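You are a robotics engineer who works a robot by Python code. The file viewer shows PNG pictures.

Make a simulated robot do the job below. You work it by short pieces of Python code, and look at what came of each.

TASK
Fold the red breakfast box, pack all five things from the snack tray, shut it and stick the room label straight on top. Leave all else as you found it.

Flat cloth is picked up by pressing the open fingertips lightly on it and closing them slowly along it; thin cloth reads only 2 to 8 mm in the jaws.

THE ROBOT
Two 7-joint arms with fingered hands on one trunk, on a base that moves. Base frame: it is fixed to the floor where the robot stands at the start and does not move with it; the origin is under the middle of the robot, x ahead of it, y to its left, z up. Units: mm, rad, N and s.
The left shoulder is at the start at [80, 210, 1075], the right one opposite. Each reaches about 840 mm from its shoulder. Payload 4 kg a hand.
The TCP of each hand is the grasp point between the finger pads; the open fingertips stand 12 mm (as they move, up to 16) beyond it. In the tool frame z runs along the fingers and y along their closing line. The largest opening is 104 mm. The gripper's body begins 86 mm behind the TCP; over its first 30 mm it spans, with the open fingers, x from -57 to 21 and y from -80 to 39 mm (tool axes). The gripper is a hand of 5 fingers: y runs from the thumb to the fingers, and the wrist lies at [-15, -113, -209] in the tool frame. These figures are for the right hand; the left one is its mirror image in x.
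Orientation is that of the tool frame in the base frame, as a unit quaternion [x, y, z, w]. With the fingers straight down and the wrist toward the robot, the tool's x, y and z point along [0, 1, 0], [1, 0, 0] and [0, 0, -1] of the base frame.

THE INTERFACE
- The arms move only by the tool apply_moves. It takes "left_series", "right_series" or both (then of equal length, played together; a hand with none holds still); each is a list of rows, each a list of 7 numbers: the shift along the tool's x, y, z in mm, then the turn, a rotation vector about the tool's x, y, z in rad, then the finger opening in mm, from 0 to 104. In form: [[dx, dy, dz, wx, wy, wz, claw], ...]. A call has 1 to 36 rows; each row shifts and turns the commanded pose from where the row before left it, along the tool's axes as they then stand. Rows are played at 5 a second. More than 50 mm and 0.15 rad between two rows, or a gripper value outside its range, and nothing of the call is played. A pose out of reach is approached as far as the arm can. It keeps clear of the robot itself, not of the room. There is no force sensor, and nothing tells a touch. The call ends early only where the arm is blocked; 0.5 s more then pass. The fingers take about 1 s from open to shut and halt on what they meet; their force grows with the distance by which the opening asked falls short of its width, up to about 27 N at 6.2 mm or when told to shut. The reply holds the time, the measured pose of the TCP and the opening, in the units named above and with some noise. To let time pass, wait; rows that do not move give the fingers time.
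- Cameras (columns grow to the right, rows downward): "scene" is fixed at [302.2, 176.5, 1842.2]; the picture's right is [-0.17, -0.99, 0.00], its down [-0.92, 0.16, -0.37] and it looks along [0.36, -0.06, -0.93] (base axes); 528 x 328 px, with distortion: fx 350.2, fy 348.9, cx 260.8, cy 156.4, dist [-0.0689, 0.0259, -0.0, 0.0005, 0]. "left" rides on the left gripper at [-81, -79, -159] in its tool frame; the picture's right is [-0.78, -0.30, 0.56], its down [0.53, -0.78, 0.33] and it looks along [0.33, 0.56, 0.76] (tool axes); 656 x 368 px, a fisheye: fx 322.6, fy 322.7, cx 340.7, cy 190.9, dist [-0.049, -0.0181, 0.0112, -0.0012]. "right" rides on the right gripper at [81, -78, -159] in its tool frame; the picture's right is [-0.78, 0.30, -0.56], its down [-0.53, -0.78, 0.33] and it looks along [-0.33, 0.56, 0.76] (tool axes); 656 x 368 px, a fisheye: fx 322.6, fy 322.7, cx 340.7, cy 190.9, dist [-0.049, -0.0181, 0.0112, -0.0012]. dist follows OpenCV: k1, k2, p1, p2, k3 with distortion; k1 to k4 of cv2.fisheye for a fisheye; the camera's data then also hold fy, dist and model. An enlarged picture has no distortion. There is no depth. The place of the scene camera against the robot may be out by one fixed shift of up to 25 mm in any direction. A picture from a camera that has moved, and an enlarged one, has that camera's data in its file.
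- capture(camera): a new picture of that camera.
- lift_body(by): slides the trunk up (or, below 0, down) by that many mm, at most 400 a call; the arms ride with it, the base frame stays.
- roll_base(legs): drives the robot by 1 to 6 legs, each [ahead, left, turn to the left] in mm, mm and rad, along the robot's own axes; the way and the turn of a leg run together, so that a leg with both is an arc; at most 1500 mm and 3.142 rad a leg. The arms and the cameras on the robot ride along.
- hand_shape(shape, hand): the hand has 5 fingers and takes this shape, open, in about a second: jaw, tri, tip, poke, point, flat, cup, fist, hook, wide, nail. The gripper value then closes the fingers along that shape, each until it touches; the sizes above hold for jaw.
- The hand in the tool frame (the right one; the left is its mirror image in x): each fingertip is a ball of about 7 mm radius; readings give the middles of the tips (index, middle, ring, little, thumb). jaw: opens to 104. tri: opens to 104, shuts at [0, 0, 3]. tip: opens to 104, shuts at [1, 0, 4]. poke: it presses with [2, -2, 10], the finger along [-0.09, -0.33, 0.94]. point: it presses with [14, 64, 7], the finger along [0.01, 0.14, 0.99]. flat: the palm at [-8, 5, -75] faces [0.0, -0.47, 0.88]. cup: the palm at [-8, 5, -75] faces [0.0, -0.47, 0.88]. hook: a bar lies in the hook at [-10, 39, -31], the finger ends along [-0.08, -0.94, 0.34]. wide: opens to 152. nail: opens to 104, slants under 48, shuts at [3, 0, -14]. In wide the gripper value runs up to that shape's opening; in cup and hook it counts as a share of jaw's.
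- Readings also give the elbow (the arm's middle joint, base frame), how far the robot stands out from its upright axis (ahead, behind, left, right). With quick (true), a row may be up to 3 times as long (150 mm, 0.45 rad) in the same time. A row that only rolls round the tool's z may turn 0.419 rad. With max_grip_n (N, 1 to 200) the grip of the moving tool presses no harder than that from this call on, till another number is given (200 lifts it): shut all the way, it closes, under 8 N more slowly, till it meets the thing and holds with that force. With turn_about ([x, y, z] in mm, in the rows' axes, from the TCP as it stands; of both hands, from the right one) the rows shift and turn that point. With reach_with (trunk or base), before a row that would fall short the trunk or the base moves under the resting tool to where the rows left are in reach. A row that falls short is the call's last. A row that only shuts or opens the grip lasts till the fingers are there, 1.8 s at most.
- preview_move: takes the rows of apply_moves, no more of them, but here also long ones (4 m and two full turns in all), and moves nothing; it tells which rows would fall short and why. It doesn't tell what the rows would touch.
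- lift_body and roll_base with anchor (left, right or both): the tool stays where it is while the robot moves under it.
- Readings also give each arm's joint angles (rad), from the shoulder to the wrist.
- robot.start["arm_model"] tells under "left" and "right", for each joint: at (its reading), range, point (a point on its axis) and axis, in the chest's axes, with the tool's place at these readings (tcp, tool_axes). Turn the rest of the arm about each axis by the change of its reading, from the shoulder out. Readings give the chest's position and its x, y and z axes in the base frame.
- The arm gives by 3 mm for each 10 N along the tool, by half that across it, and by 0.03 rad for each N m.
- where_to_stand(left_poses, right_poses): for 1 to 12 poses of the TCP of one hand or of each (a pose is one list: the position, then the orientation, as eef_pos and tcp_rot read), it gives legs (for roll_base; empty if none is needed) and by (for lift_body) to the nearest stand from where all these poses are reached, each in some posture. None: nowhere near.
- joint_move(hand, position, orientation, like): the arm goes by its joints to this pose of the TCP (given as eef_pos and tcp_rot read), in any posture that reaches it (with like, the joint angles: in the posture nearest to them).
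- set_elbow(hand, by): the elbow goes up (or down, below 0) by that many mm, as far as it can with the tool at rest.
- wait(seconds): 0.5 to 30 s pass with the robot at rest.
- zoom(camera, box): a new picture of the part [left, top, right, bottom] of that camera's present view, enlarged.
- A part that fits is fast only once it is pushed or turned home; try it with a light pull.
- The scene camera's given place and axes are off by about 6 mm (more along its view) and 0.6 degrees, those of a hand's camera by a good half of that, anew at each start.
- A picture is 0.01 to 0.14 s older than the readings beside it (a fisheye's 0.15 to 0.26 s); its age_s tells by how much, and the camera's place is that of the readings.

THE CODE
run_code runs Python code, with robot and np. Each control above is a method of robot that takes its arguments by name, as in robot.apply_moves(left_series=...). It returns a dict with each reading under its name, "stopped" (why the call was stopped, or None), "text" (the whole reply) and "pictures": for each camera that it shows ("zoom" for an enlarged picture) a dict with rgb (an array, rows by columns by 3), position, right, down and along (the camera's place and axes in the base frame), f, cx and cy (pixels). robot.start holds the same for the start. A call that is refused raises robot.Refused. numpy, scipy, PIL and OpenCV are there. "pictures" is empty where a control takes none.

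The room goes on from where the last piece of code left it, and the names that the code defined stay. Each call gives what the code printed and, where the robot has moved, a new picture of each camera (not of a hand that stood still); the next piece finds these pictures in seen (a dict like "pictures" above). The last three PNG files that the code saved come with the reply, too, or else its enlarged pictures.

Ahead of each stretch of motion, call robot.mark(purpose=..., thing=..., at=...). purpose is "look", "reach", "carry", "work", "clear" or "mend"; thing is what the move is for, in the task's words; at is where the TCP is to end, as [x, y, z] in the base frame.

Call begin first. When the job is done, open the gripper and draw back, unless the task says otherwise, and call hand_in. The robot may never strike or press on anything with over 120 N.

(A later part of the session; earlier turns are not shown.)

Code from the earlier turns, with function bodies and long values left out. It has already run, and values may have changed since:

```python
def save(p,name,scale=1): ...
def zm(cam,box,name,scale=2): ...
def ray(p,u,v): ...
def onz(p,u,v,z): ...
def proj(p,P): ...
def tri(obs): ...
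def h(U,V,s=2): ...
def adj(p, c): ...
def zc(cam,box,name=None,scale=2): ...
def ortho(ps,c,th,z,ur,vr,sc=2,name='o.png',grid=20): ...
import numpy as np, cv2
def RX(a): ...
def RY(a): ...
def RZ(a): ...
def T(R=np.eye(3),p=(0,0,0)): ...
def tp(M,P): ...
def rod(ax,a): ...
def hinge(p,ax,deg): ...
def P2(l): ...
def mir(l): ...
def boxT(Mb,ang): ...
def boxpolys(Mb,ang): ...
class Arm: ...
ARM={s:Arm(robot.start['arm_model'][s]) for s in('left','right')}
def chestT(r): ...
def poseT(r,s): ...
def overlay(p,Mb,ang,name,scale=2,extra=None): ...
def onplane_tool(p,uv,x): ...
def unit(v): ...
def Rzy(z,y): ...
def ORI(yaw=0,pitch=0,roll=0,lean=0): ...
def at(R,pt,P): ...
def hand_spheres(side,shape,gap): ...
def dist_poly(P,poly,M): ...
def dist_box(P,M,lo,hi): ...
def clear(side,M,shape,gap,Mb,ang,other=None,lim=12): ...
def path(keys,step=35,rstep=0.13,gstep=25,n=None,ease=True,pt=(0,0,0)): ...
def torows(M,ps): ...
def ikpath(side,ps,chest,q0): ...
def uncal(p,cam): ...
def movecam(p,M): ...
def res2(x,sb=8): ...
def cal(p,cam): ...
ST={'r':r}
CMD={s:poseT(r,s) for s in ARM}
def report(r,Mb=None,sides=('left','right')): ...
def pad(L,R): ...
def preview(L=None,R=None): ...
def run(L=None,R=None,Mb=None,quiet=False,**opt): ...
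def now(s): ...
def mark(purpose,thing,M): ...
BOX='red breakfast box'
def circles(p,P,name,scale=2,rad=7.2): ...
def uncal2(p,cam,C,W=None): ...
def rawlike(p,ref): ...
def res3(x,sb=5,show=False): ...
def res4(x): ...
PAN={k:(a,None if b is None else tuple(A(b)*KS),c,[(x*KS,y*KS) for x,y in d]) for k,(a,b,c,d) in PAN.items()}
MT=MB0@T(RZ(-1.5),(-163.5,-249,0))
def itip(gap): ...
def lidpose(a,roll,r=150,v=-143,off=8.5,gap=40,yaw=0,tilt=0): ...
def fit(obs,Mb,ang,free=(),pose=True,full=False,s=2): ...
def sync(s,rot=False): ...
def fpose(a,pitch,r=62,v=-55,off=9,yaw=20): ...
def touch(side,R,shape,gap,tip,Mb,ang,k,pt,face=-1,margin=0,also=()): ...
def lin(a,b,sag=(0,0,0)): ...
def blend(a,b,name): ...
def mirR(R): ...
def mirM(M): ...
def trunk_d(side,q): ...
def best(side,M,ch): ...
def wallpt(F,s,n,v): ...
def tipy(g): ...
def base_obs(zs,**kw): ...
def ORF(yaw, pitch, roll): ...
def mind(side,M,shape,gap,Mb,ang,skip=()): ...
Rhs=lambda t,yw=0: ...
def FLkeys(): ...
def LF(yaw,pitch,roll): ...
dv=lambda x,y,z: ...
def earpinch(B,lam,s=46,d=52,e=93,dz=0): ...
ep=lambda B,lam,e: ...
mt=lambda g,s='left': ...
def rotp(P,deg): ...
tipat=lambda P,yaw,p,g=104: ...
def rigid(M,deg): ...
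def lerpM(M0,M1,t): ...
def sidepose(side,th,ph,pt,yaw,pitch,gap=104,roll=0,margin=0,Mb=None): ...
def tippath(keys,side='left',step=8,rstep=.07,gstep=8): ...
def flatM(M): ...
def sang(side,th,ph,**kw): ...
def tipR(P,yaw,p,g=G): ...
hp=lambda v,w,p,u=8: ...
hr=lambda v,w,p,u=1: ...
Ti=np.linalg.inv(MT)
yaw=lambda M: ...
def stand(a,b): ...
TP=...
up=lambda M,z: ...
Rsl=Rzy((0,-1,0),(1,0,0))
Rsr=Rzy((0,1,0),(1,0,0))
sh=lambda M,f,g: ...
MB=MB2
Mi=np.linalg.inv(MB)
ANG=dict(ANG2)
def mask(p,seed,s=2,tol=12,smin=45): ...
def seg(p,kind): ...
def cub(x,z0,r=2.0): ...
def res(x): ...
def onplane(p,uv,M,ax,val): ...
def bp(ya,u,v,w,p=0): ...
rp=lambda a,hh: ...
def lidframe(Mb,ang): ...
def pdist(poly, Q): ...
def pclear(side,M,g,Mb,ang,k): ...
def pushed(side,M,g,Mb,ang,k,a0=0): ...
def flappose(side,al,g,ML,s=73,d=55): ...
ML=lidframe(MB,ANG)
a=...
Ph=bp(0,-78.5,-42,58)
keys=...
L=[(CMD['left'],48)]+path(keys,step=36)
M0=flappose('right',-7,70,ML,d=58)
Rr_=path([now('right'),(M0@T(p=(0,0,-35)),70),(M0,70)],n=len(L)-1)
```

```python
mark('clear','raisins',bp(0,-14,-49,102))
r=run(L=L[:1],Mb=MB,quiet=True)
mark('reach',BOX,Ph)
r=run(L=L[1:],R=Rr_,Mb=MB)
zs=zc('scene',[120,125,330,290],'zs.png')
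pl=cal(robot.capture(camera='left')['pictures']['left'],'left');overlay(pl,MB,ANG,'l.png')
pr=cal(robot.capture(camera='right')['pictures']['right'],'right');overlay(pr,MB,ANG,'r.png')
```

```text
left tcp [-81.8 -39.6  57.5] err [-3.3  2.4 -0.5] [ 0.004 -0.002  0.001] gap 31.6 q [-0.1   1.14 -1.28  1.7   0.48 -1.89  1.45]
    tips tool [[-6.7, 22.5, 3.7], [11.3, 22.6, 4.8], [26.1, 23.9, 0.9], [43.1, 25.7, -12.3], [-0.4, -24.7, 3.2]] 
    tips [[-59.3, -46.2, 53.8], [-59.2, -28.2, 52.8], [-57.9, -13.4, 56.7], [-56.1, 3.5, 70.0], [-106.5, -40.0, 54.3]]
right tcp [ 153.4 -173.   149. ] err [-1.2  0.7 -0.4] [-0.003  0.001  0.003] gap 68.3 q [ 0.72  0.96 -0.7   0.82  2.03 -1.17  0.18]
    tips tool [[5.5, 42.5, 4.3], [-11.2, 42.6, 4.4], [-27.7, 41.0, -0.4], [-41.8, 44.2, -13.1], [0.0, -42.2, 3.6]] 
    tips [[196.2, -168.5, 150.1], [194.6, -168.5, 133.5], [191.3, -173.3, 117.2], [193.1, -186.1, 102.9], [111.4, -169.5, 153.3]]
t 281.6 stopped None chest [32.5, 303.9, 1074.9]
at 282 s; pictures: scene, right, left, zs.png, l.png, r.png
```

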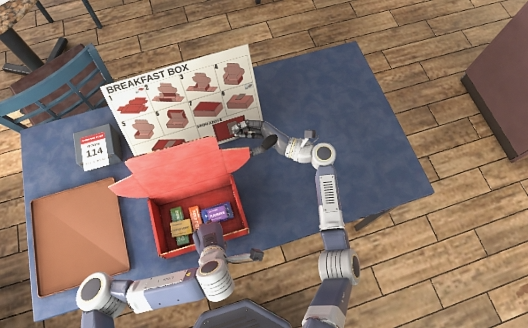

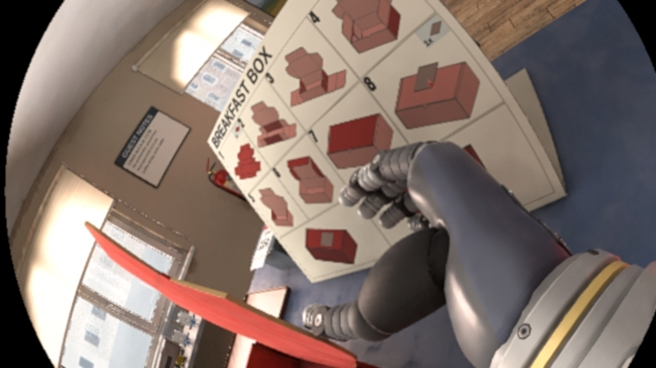

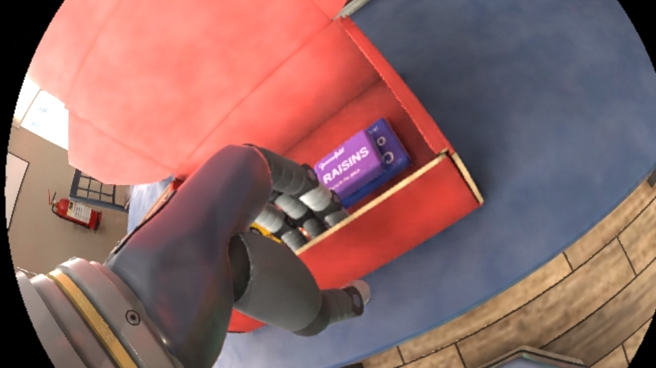

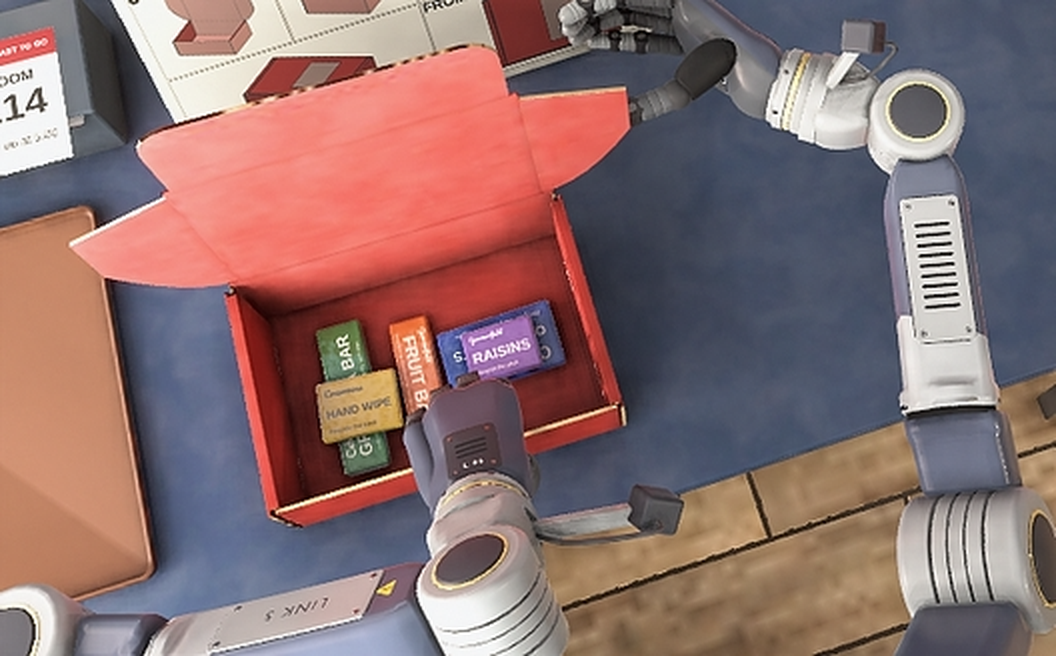

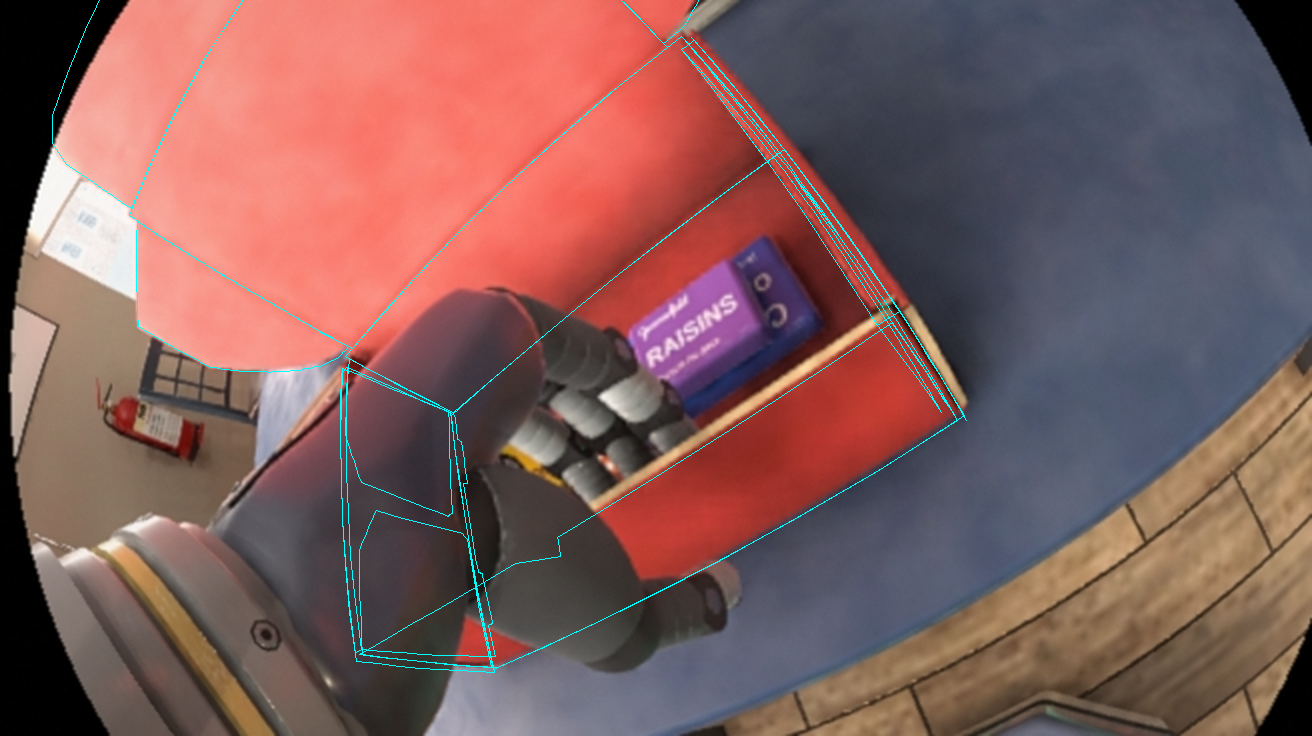

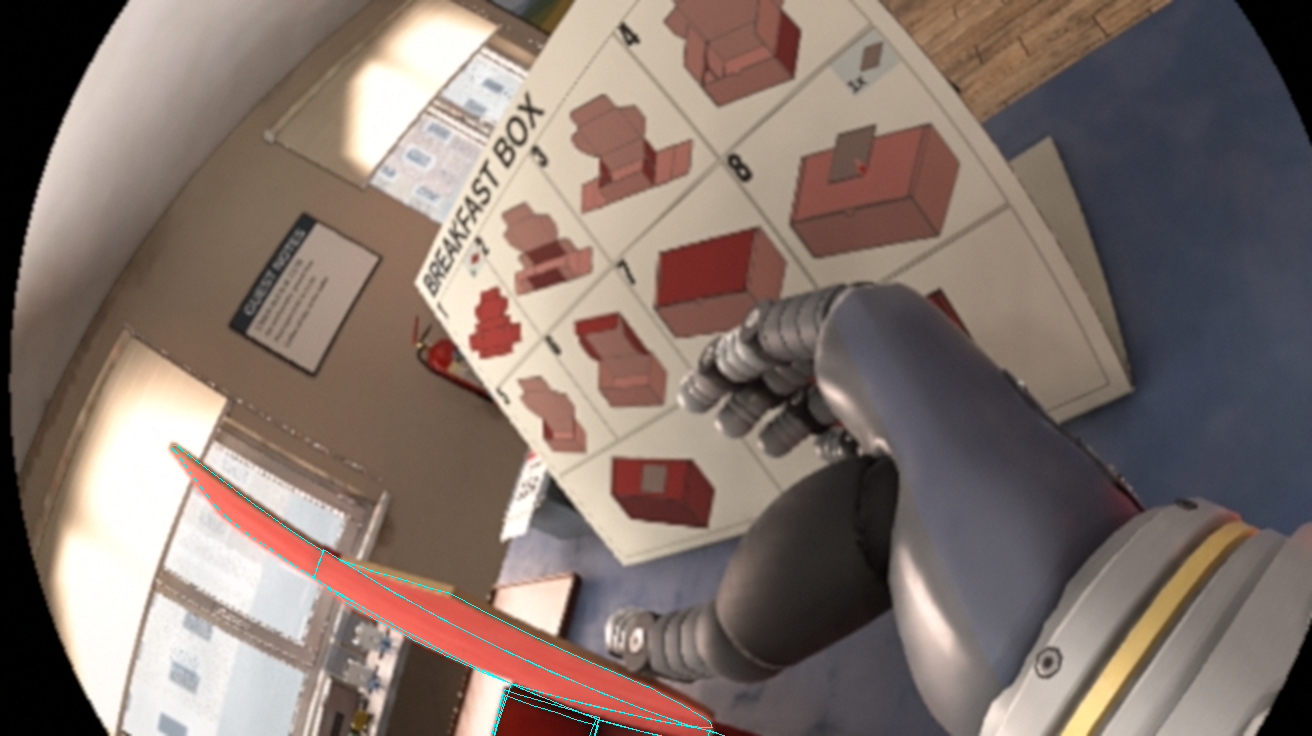

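```python
mark('work',BOX,flappose('right',90,70,ML))
r=run(L=[(CMD['left'],0),(up(CMD['left'],-3),0)],Mb=MB,max_grip_n=20)
R=[(flappose('right',al,70,ML,d=d),70) for al,d in ((2,59),(11,59),(22,59),(34,59),(46,59),(58,58),(70,57),(82,56),(92,55))]
r=run(R=R,Mb=MB)
zs=zc('scene',[120,125,330,290],'zs.png')
pl=cal(robot.capture(camera='left')['pictures']['left'],'left');overlay(pl,MB,{**ANG,'dR':92},'l.png')
pr=cal(robot.capture(camera='right')['pictures']['right'],'right');overlay(pr,MB,{**ANG,'dR':92},'r.png')
```

```text
left tcp [-82.  -39.4  56.6] err [-3.5  2.6  1.6] [ 0.004 -0.004 -0.009] gap 1.0 q [-0.09  1.14 -1.28  1.71  0.48 -1.88  1.45]
    tips tool [[-6.0, 6.2, 3.2], [9.8, 6.4, 4.0], [27.9, 6.7, 0.1], [42.9, 6.2, -11.6], [0.1, -5.7, 2.4]] 
    tips [[-75.8, -45.5, 53.4], [-75.4, -29.7, 52.7], [-75.0, -11.6, 56.6], [-75.4, 3.4, 68.4], [-87.6, -39.3, 54.2]]
t 283.5 stopped None chest [32.1, 303.9, 1075.0]
right tcp [  84.  -128.5  158.9] err [ 0.1 -4.4  2.3] [0.003 0.006 0.004] gap 69.4 q [ 0.9   0.74 -0.8   1.31  1.88 -1.08  0.42]
    tips tool [[5.5, 42.5, 4.3], [-11.2, 42.6, 4.4], [-27.7, 41.0, -0.4], [-41.8, 44.2, -13.1], [4.0, -42.1, 2.6]] 
    tips [[126.9, -124.0, 159.8], [125.1, -123.9, 143.2], [121.8, -128.6, 126.9], [123.5, -141.3, 112.5], [42.6, -126.0, 167.4]]
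t 285.8 stopped None chest [31.9, 303.7, 1075.4]
at 286 s; pictures: scene, right, left, zs.png, l.png, r.png
```

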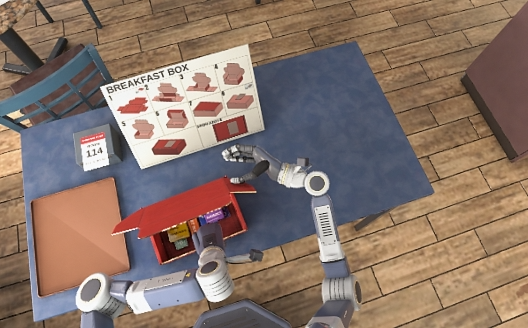

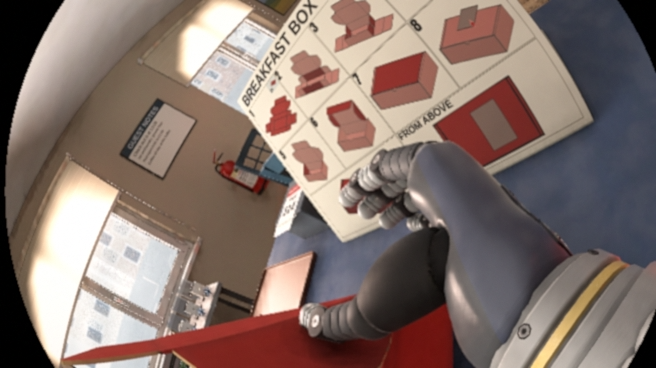

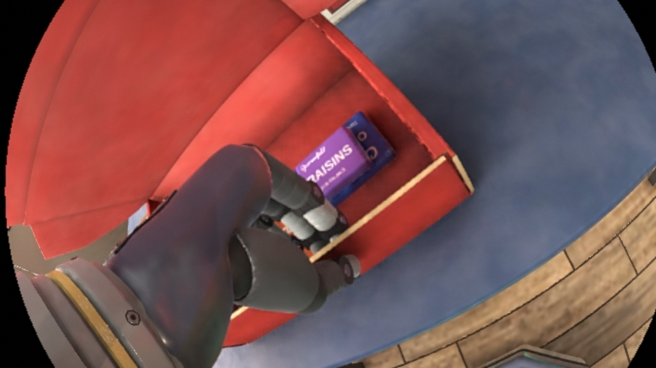

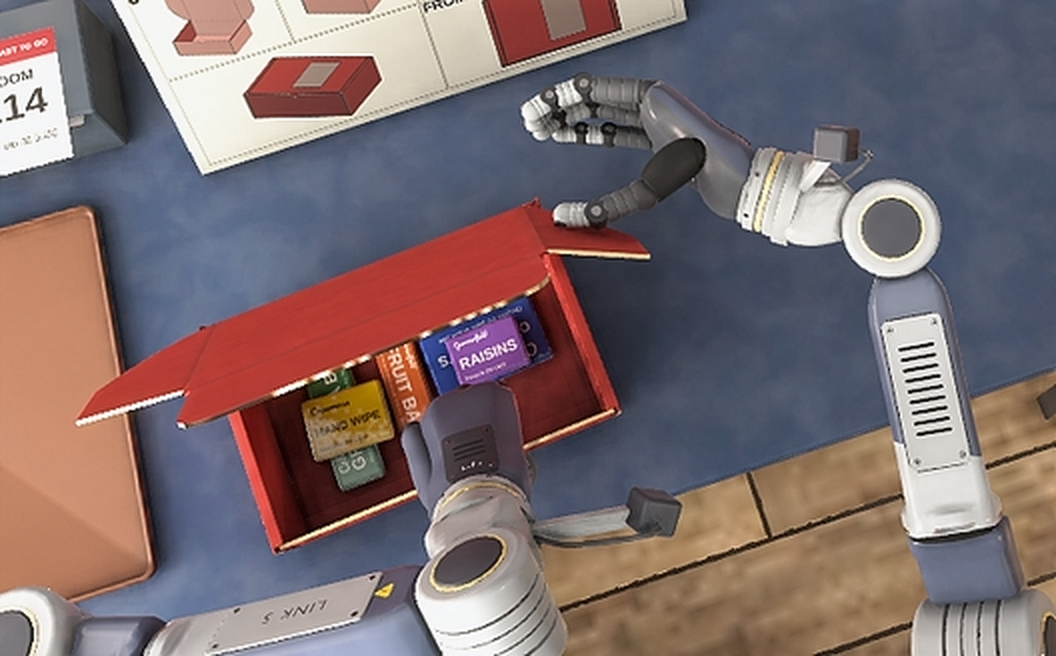

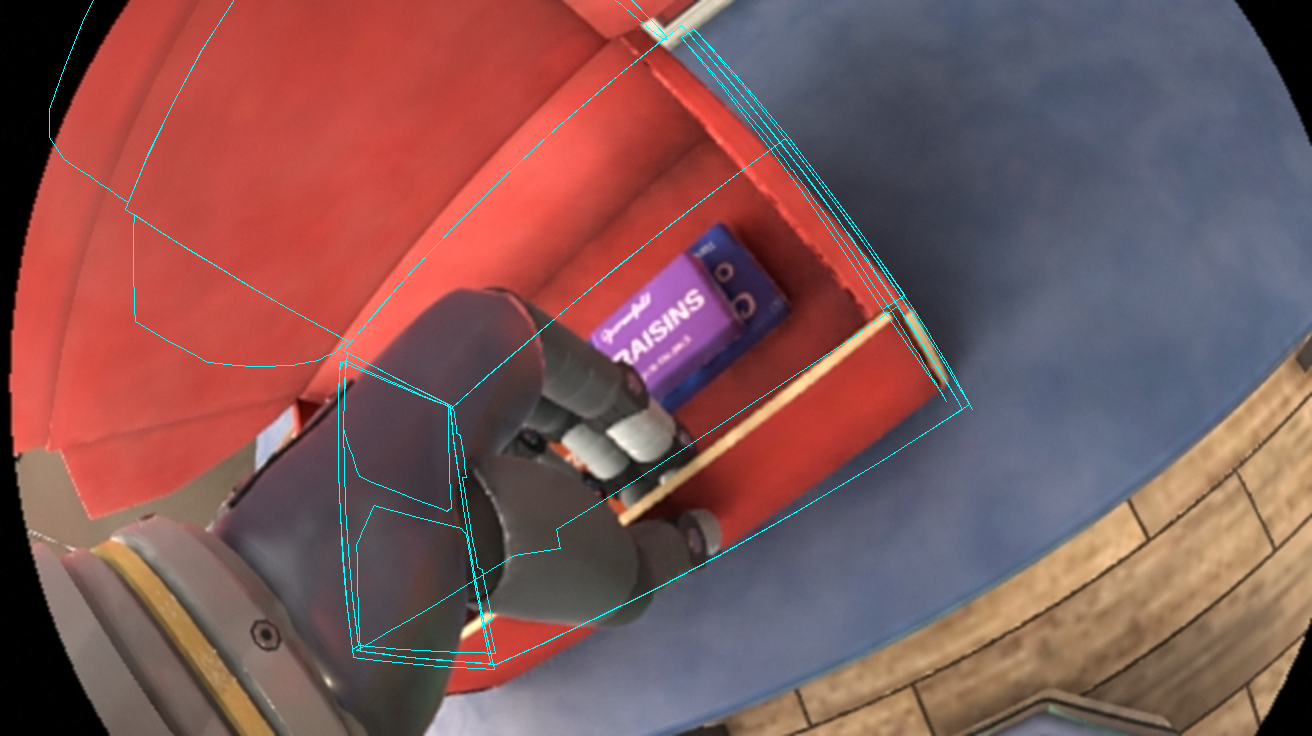

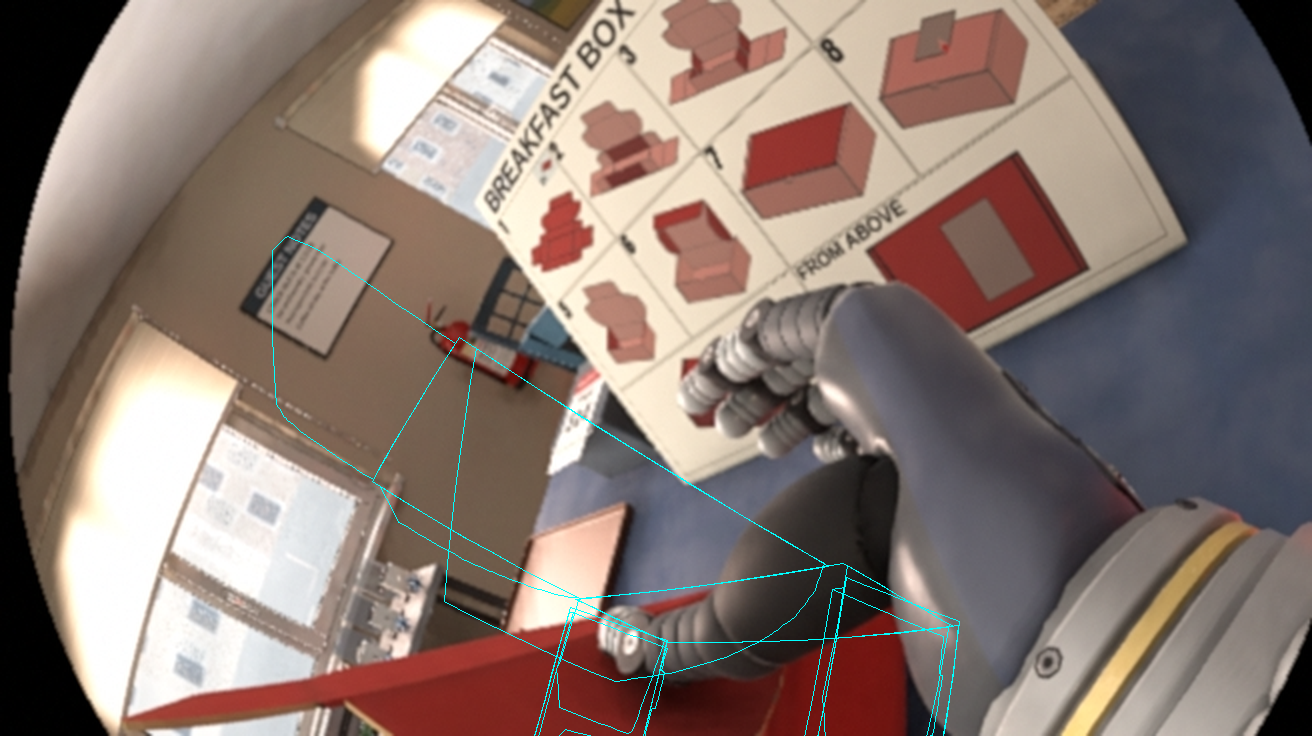

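```python
z1=zc('right',[250,250,480,368],'z1.png')
z2=zc('left',[260,0,400,90],'z2.png')
zs2=zc('scene',[205,160,285,225],'zs2.png')
```

```text
at 286 s; pictures: z1.png, z2.png, zs2.png
```

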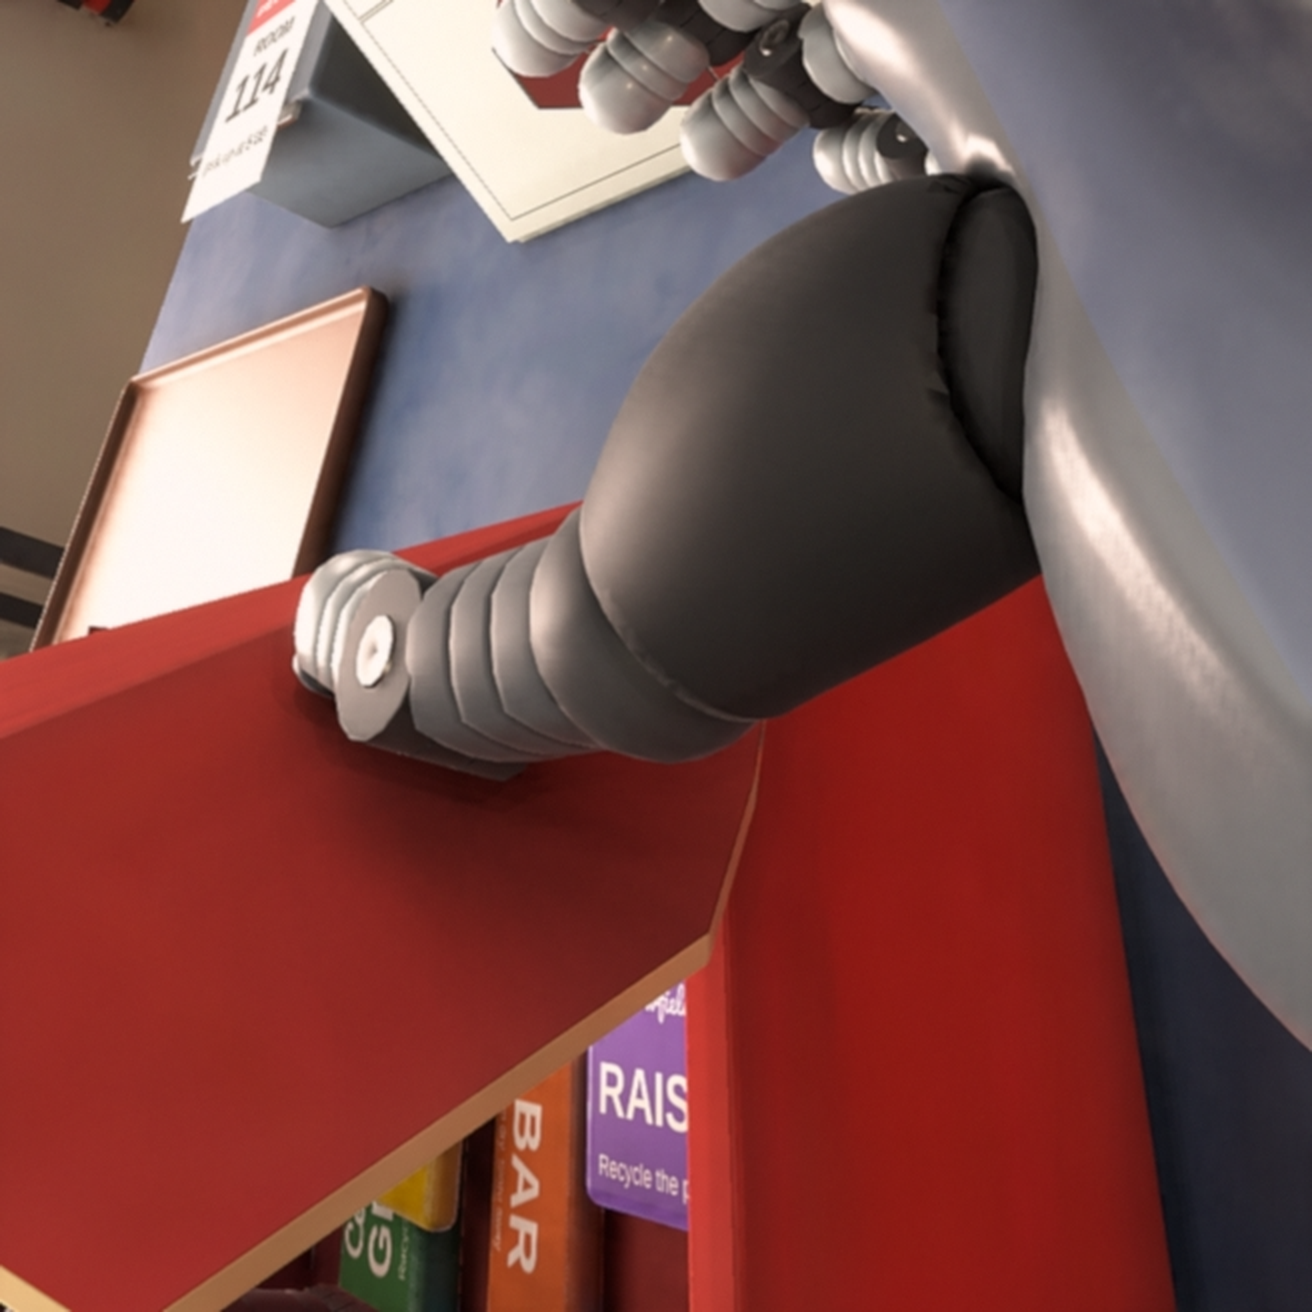

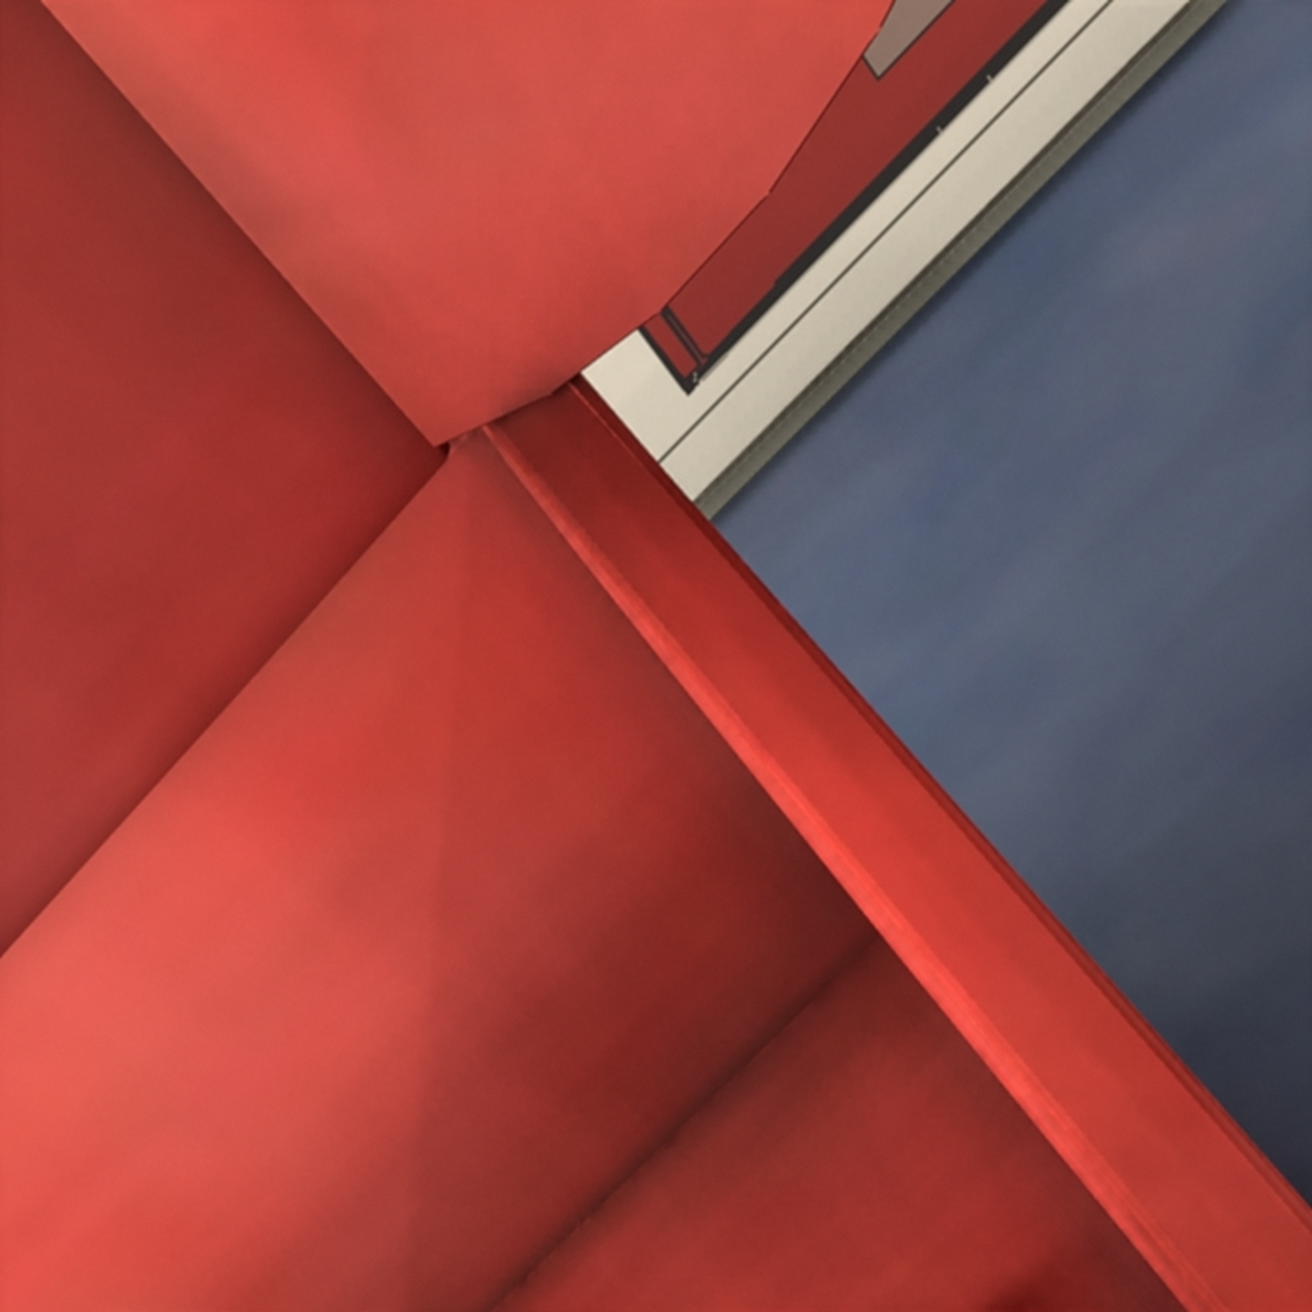

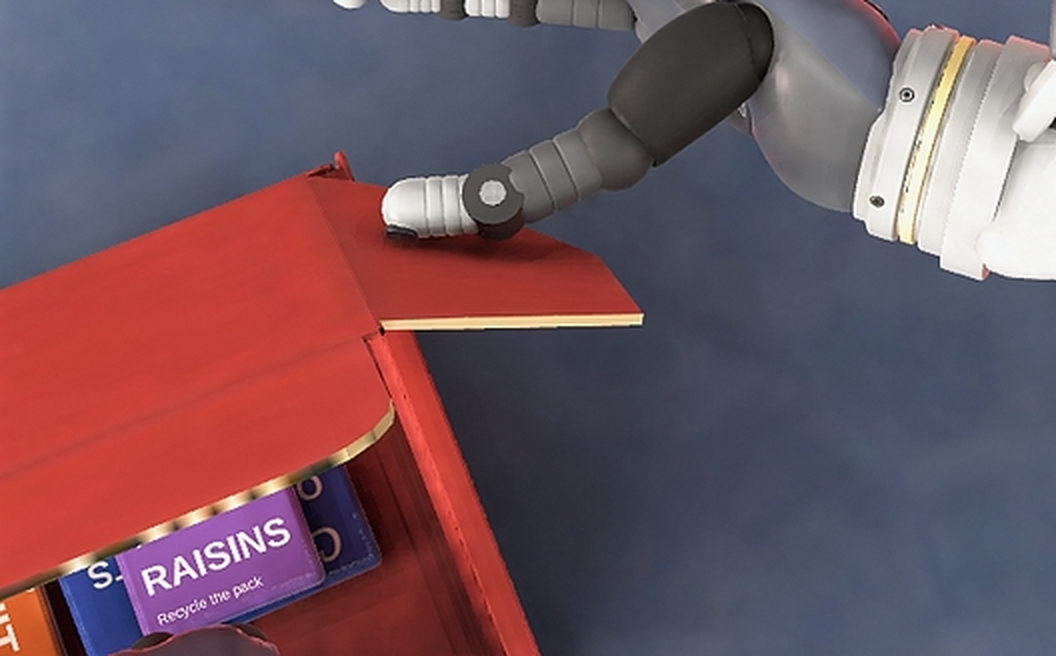

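```python
obs=base_obs(zs,FL=(277,550),FR=(619,409),dL1=(77,423),dR1=(650,256))+base_obs(zs2,dR1=(643,319),dR2=(597,256),lidR=(378,333))+[(zs2,'lid',(163,-114.7,0),(308,177)),(z2,'dR',(165.2,-114.7,3),(437,445)),(z2,'dR',(166.2,-126.6,3),(553,392)),(z2,'dR',(172.1,-139.4,3),(668,305)),(z2,'dR',(183,-152.3,3),(770,193)),(z1,'dR',(232.4,-185.9,0),(710,935))]+base_obs(pl,dL1=(90,517),FR=(893,313))
MB3,ANG3=fit(obs,MB,{**ANG,'lid':20,'dR':35,'B':89},free=('B','lid','dR','F'))
print((Ti@MB3).round(2))
overlay(zs,MB3,ANG3,'zs.png');overlay(pr,MB3,ANG3,'r.png')
r=robot.wait(seconds=0.5) if False else ST['r']
```

```text
fit [-8.3  9.2  4.7] {'B': np.float64(89.9), 'lid': np.float64(32.6), 'dR': np.float64(24.7), 'F': np.float64(88.2)}  res [1.0, -1.9, -3.3, 1.5, 11.2, 1.9, 0.3, 1.0, -2.6, -3.3, -1.3, -0.3, 0.2, -2.3, -0.4, -0.2, 15.1, 16.5, 14.6, 16.3, 13.9, 16.3, 14.1, 14.8, 19.6, -6.4, 18.4, -0.9, -0.4, 0.9]
[[ 1.0000e+00 -7.0000e-02  0.0000e+00  1.3404e+02]
 [ 7.0000e-02  1.0000e+00  0.0000e+00  7.3249e+02]
 [ 0.0000e+00  0.0000e+00  1.0000e+00  0.0000e+00]
 [ 0.0000e+00  0.0000e+00  0.0000e+00  1.0000e+00]]
at 286 s; pictures: zs.png, r.png
```

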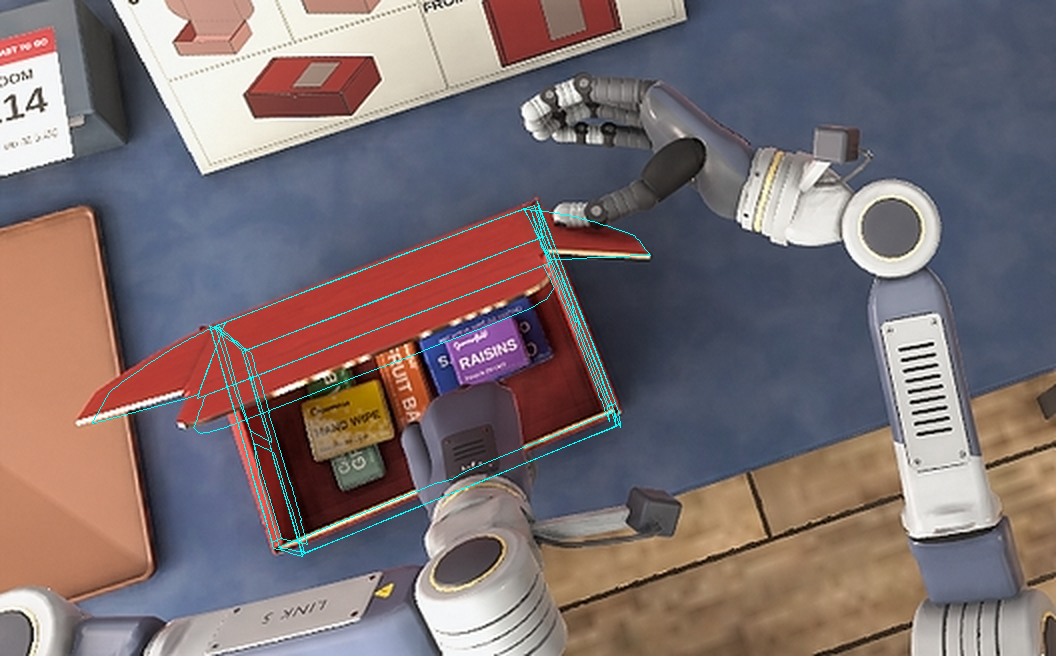

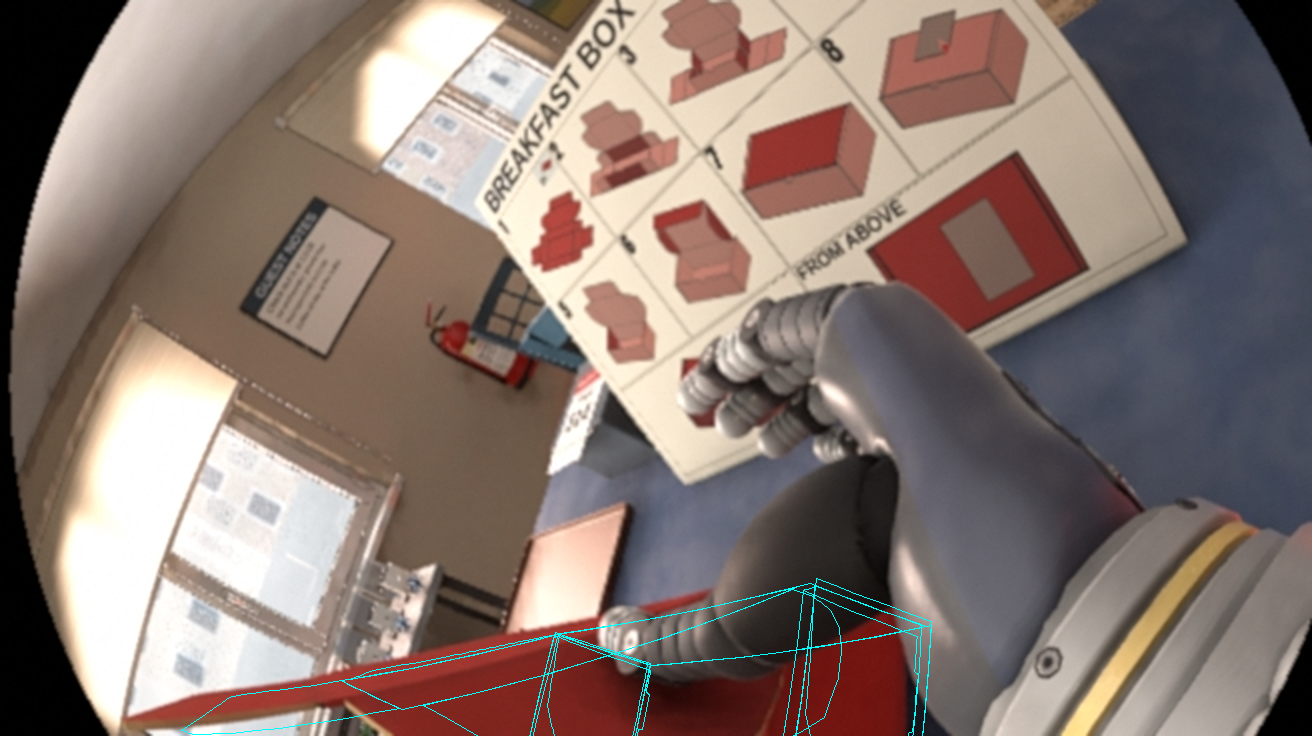

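```python
MB3,ANG3=fit(obs,MB,{**ANG,'lid':25,'dR':30,'B':89},free=('B','lid','dR','F'),full=True)
print((Ti@MB3).round(2))
print([tp(Ti@MB3,(a,b,0)).round(1).tolist() for a in(-81,81) for b in(-125,125)])
overlay(zs,MB3,ANG3,'zs.png');overlay(pr,MB3,ANG3,'r.png');overlay(pl,MB3,ANG3,'l.png')
report(ST['r'],MB)
```

```text
fit [-4.3 10.1  4.9] {'B': np.float64(90.3), 'lid': np.float64(26.1), 'dR': np.float64(26.9), 'F': np.float64(90.4)} [13.2 -6.3 -0.1] res [0.1, -0.2, -3.4, 2.0, 2.9, 5.9, 1.4, 3.4, -1.4, -0.8, -0.5, 1.6, 0.1, -1.9, -1.2, -1.4, -0.0, 0.5, 0.5, 0.2, 0.8, -0.3, 1.8, -2.7, -0.8, -0.7, -0.2, -0.4, -1.3, 0.2]
[[ 9.9000e-01 -8.0000e-02 -1.1000e-01  1.3801e+02]
 [ 8.0000e-02  1.0000e+00 -1.0000e-02  7.3331e+02]
 [ 1.1000e-01 -0.0000e+00  9.9000e-01  1.3210e+01]
 [ 0.0000e+00  0.0000e+00  0.0000e+00  1.0000e+00]]
[[67.2, 602.6, 4.5], [48.3, 851.9, 4.1], [227.7, 614.7, 22.3], [208.9, 864.0, 21.9]]
left tcp [-83.3 -37.5  55.6] err [-4.8  4.5  0.6] [ 0.007 -0.005  0.001] gap 1.0 q [-0.09  1.14 -1.29  1.71  0.48 -1.89  1.45]
    tips tool [[-4.4, 6.6, 2.9], [10.5, 4.9, 3.0], [26.8, 4.9, -1.3], [43.2, 4.0, -11.4], [0.1, -5.7, 2.4]] 
    tips [[-76.7, -41.9, 52.7], [-78.4, -27.0, 52.7], [-78.5, -10.8, 57.1], [-79.4, 5.6, 67.3], [-89.0, -37.4, 53.2]]
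right tcp [  84.  -128.5  158.9] err [ 0.1 -4.4  2.3] [0.003 0.006 0.004] gap 69.4 q [ 0.9   0.74 -0.8   1.31  1.88 -1.08  0.42]
    tips tool [[5.5, 42.5, 4.3], [-11.2, 42.6, 4.4], [-27.7, 41.0, -0.4], [-41.8, 44.2, -13.1], [4.0, -42.1, 2.6]] 
    tips [[126.9, -124.0, 159.8], [125.1, -123.9, 143.2], [121.8, -128.6, 126.9], [123.5, -141.3, 112.5], [42.6, -126.0, 167.4]]
t 285.8 stopped None chest [31.9, 303.7, 1075.4]
at 286 s; pictures: zs.png, r.png, l.png
```

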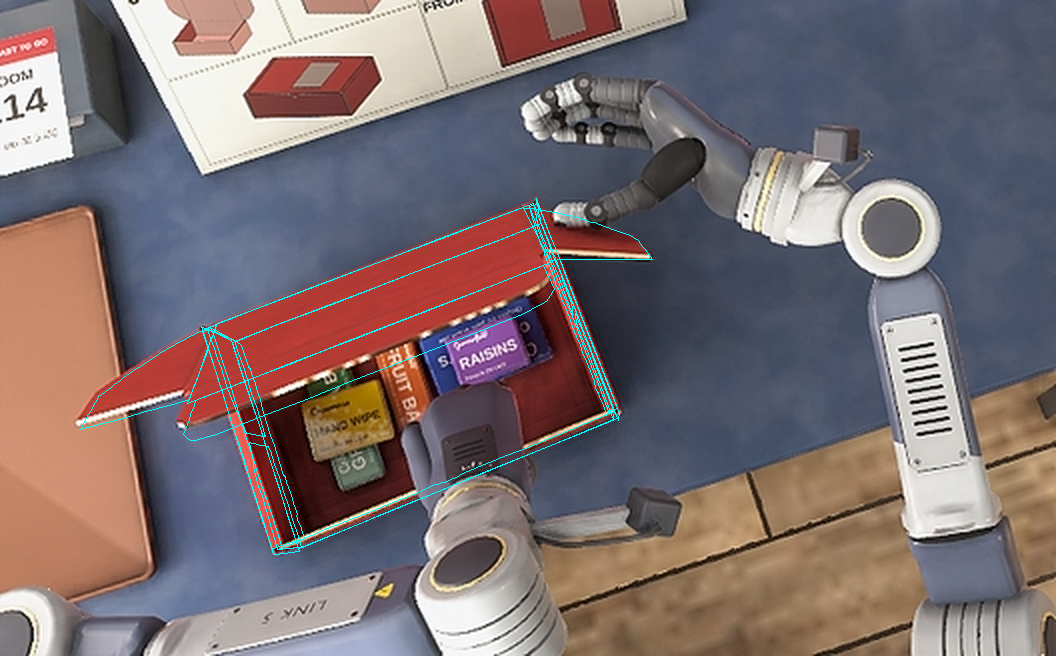

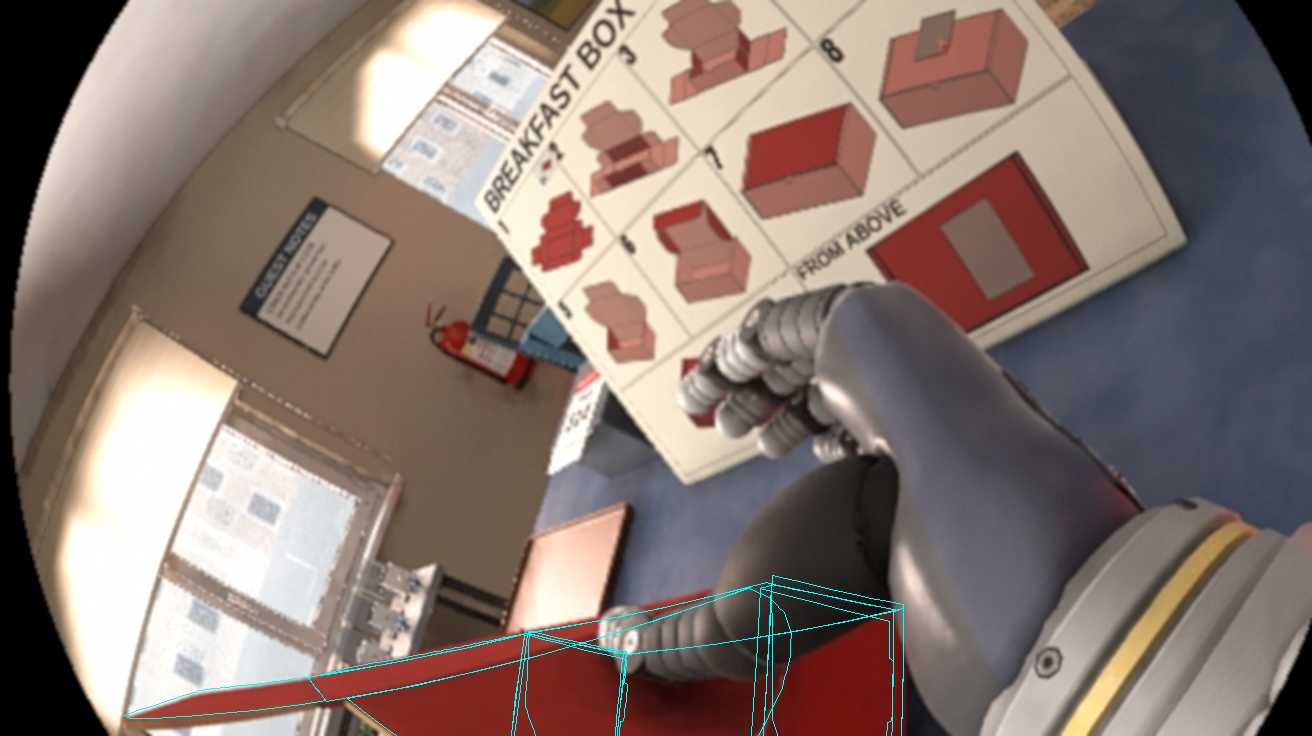

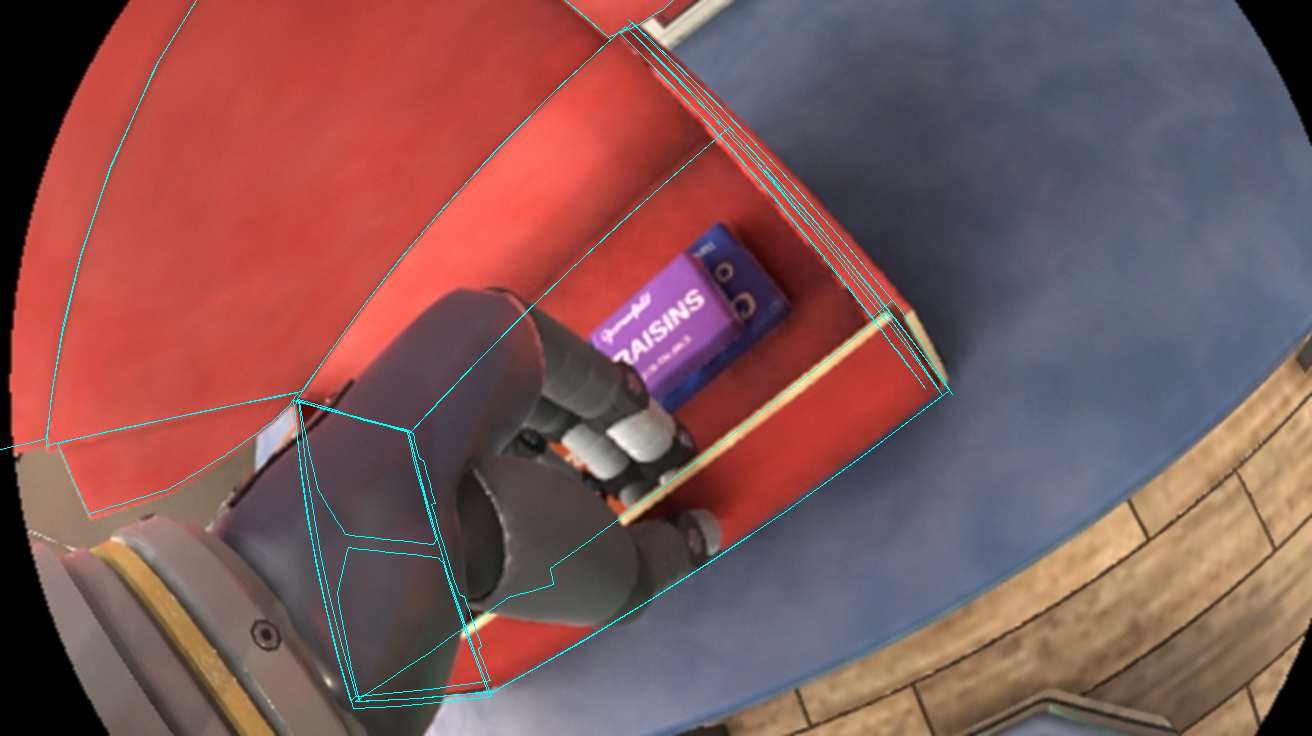

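```python
ch=chestT(ST['r'])
for dz in (0,80,160,240):
    c=up(ch,dz);o={}
    o['Ltop']=best('left',bp(0,105,-45,252,-5),c);o['Labove']=best('left',bp(0,60,-45,335,10),c);o['Lmid']=best('left',bp(0,-60,-45,250,15),c)
    o['Rtop']=best('right',bp(0,105,45,252,-5),c);o['Rbeh']=best('right',bp(0,180,30,300,10),c);o['Rw']=best('right',bp(0,100,30,240,0),c);o['Rent']=best('right',bp(0,-55,30,135,27),c)
    o['fr0']=best('right',flappose('right',0,70,ML),c);o['fr175']=best('right',flappose('right',175,11,ML),c)
    o['fl0']=best('left',flappose('left',0,70,ML),c);o['fl175']=best('left',flappose('left',175,11,ML),c)
    o['lab']=best('left',MT@TP['label'],c);o['lab74']=best('left',MB@T(ORI(0,74),(-45,0,112)),c)
    print(dz,o)
print(ARM['left'].rng)
```

```text
0 {'Ltop': '0.35', 'Labove': '0.26', 'Lmid': '0.20', 'Rtop': '0.35', 'Rbeh': '0.48', 'Rw': '0.39', 'Rent': '0.33', 'fr0': '0.76', 'fr175': '1.06', 'fl0': '1.01', 'fl175': '1.14', 'lab': '1.12', 'lab74': '0.88'}
80 {'Ltop': '0.50', 'Labove': '0.35', 'Lmid': '0.29', 'Rtop': '0.47', 'Rbeh': '0.56', 'Rw': '0.52', 'Rent': '0.47', 'fr0': '0.60', 'fr175': '1.01', 'fl0': '0.86', 'fl175': '1.12', 'lab': '0.87', 'lab74': 'body'}
160 {'Ltop': '0.62', 'Labove': '0.46', 'Lmid': '0.42', 'Rtop': '0.62', 'Rbeh': '0.68', 'Rw': '0.67', 'Rent': '0.63', 'fr0': '0.12', 'fr175': '0.89', 'fl0': '0.55', 'fl175': '0.98', 'lab': '0.47', 'lab74': 'body'}
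240 {'Ltop': '0.73', 'Labove': '0.58', 'Lmid': '0.42', 'Rtop': '0.73', 'Rbeh': '0.85', 'Rw': '0.75', 'Rent': '0.84', 'fr0': 'FAIL156', 'fr175': '0.48', 'fl0': 'FAIL62', 'fl175': '0.60', 'lab': 'FAIL182', 'lab74': 'body'}
[[-1.8675   1.8675 ]
 [-1.15192  2.16421]
 [-2.56563  2.56563]
 [ 0.03491  2.56563]
 [-2.86234  2.86234]
 [-2.00713  2.00713]
 [-3.00197  3.00197]]
at 286 s; pictures: none, as the robot has not moved
```

```python
R=[(flappose('right',al,70,ML,d=d),70) for al,d in ((82,55),(68,55),(50,57),(30,58),(10,58),(-2,58))]
mark('mend',BOX,R[-1][0])
r=run(R=R,Mb=MB)
zs=zc('scene',[100,125,310,290],'zs.png')
pl=cal(robot.capture(camera='left')['pictures']['left'],'left');save(pl,'l.png',2)
pr=cal(robot.capture(camera='right')['pictures']['right'],'right');save(pr,'r.png',2)
```

```text
right tcp [ 148.4 -174.7  149.6] err [-1.3  0.2 -0.3] [0.    0.    0.004] gap 69.6 q [ 0.74  0.94 -0.7   0.85  2.02 -1.18  0.19]
    tips tool [[5.5, 42.5, 4.3], [-11.2, 42.6, 4.4], [-27.7, 41.0, -0.4], [-41.8, 44.2, -13.1], [0.0, -42.5, 3.1]] 
    tips [[191.2, -170.2, 150.7], [189.6, -170.1, 134.1], [186.3, -174.9, 117.9], [188.1, -187.6, 103.5], [106.1, -171.7, 153.9]]
t 288.0 stopped None chest [32.6, 304.7, 1076.0]
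at 288 s; pictures: scene, right, zs.png, l.png, r.png
```

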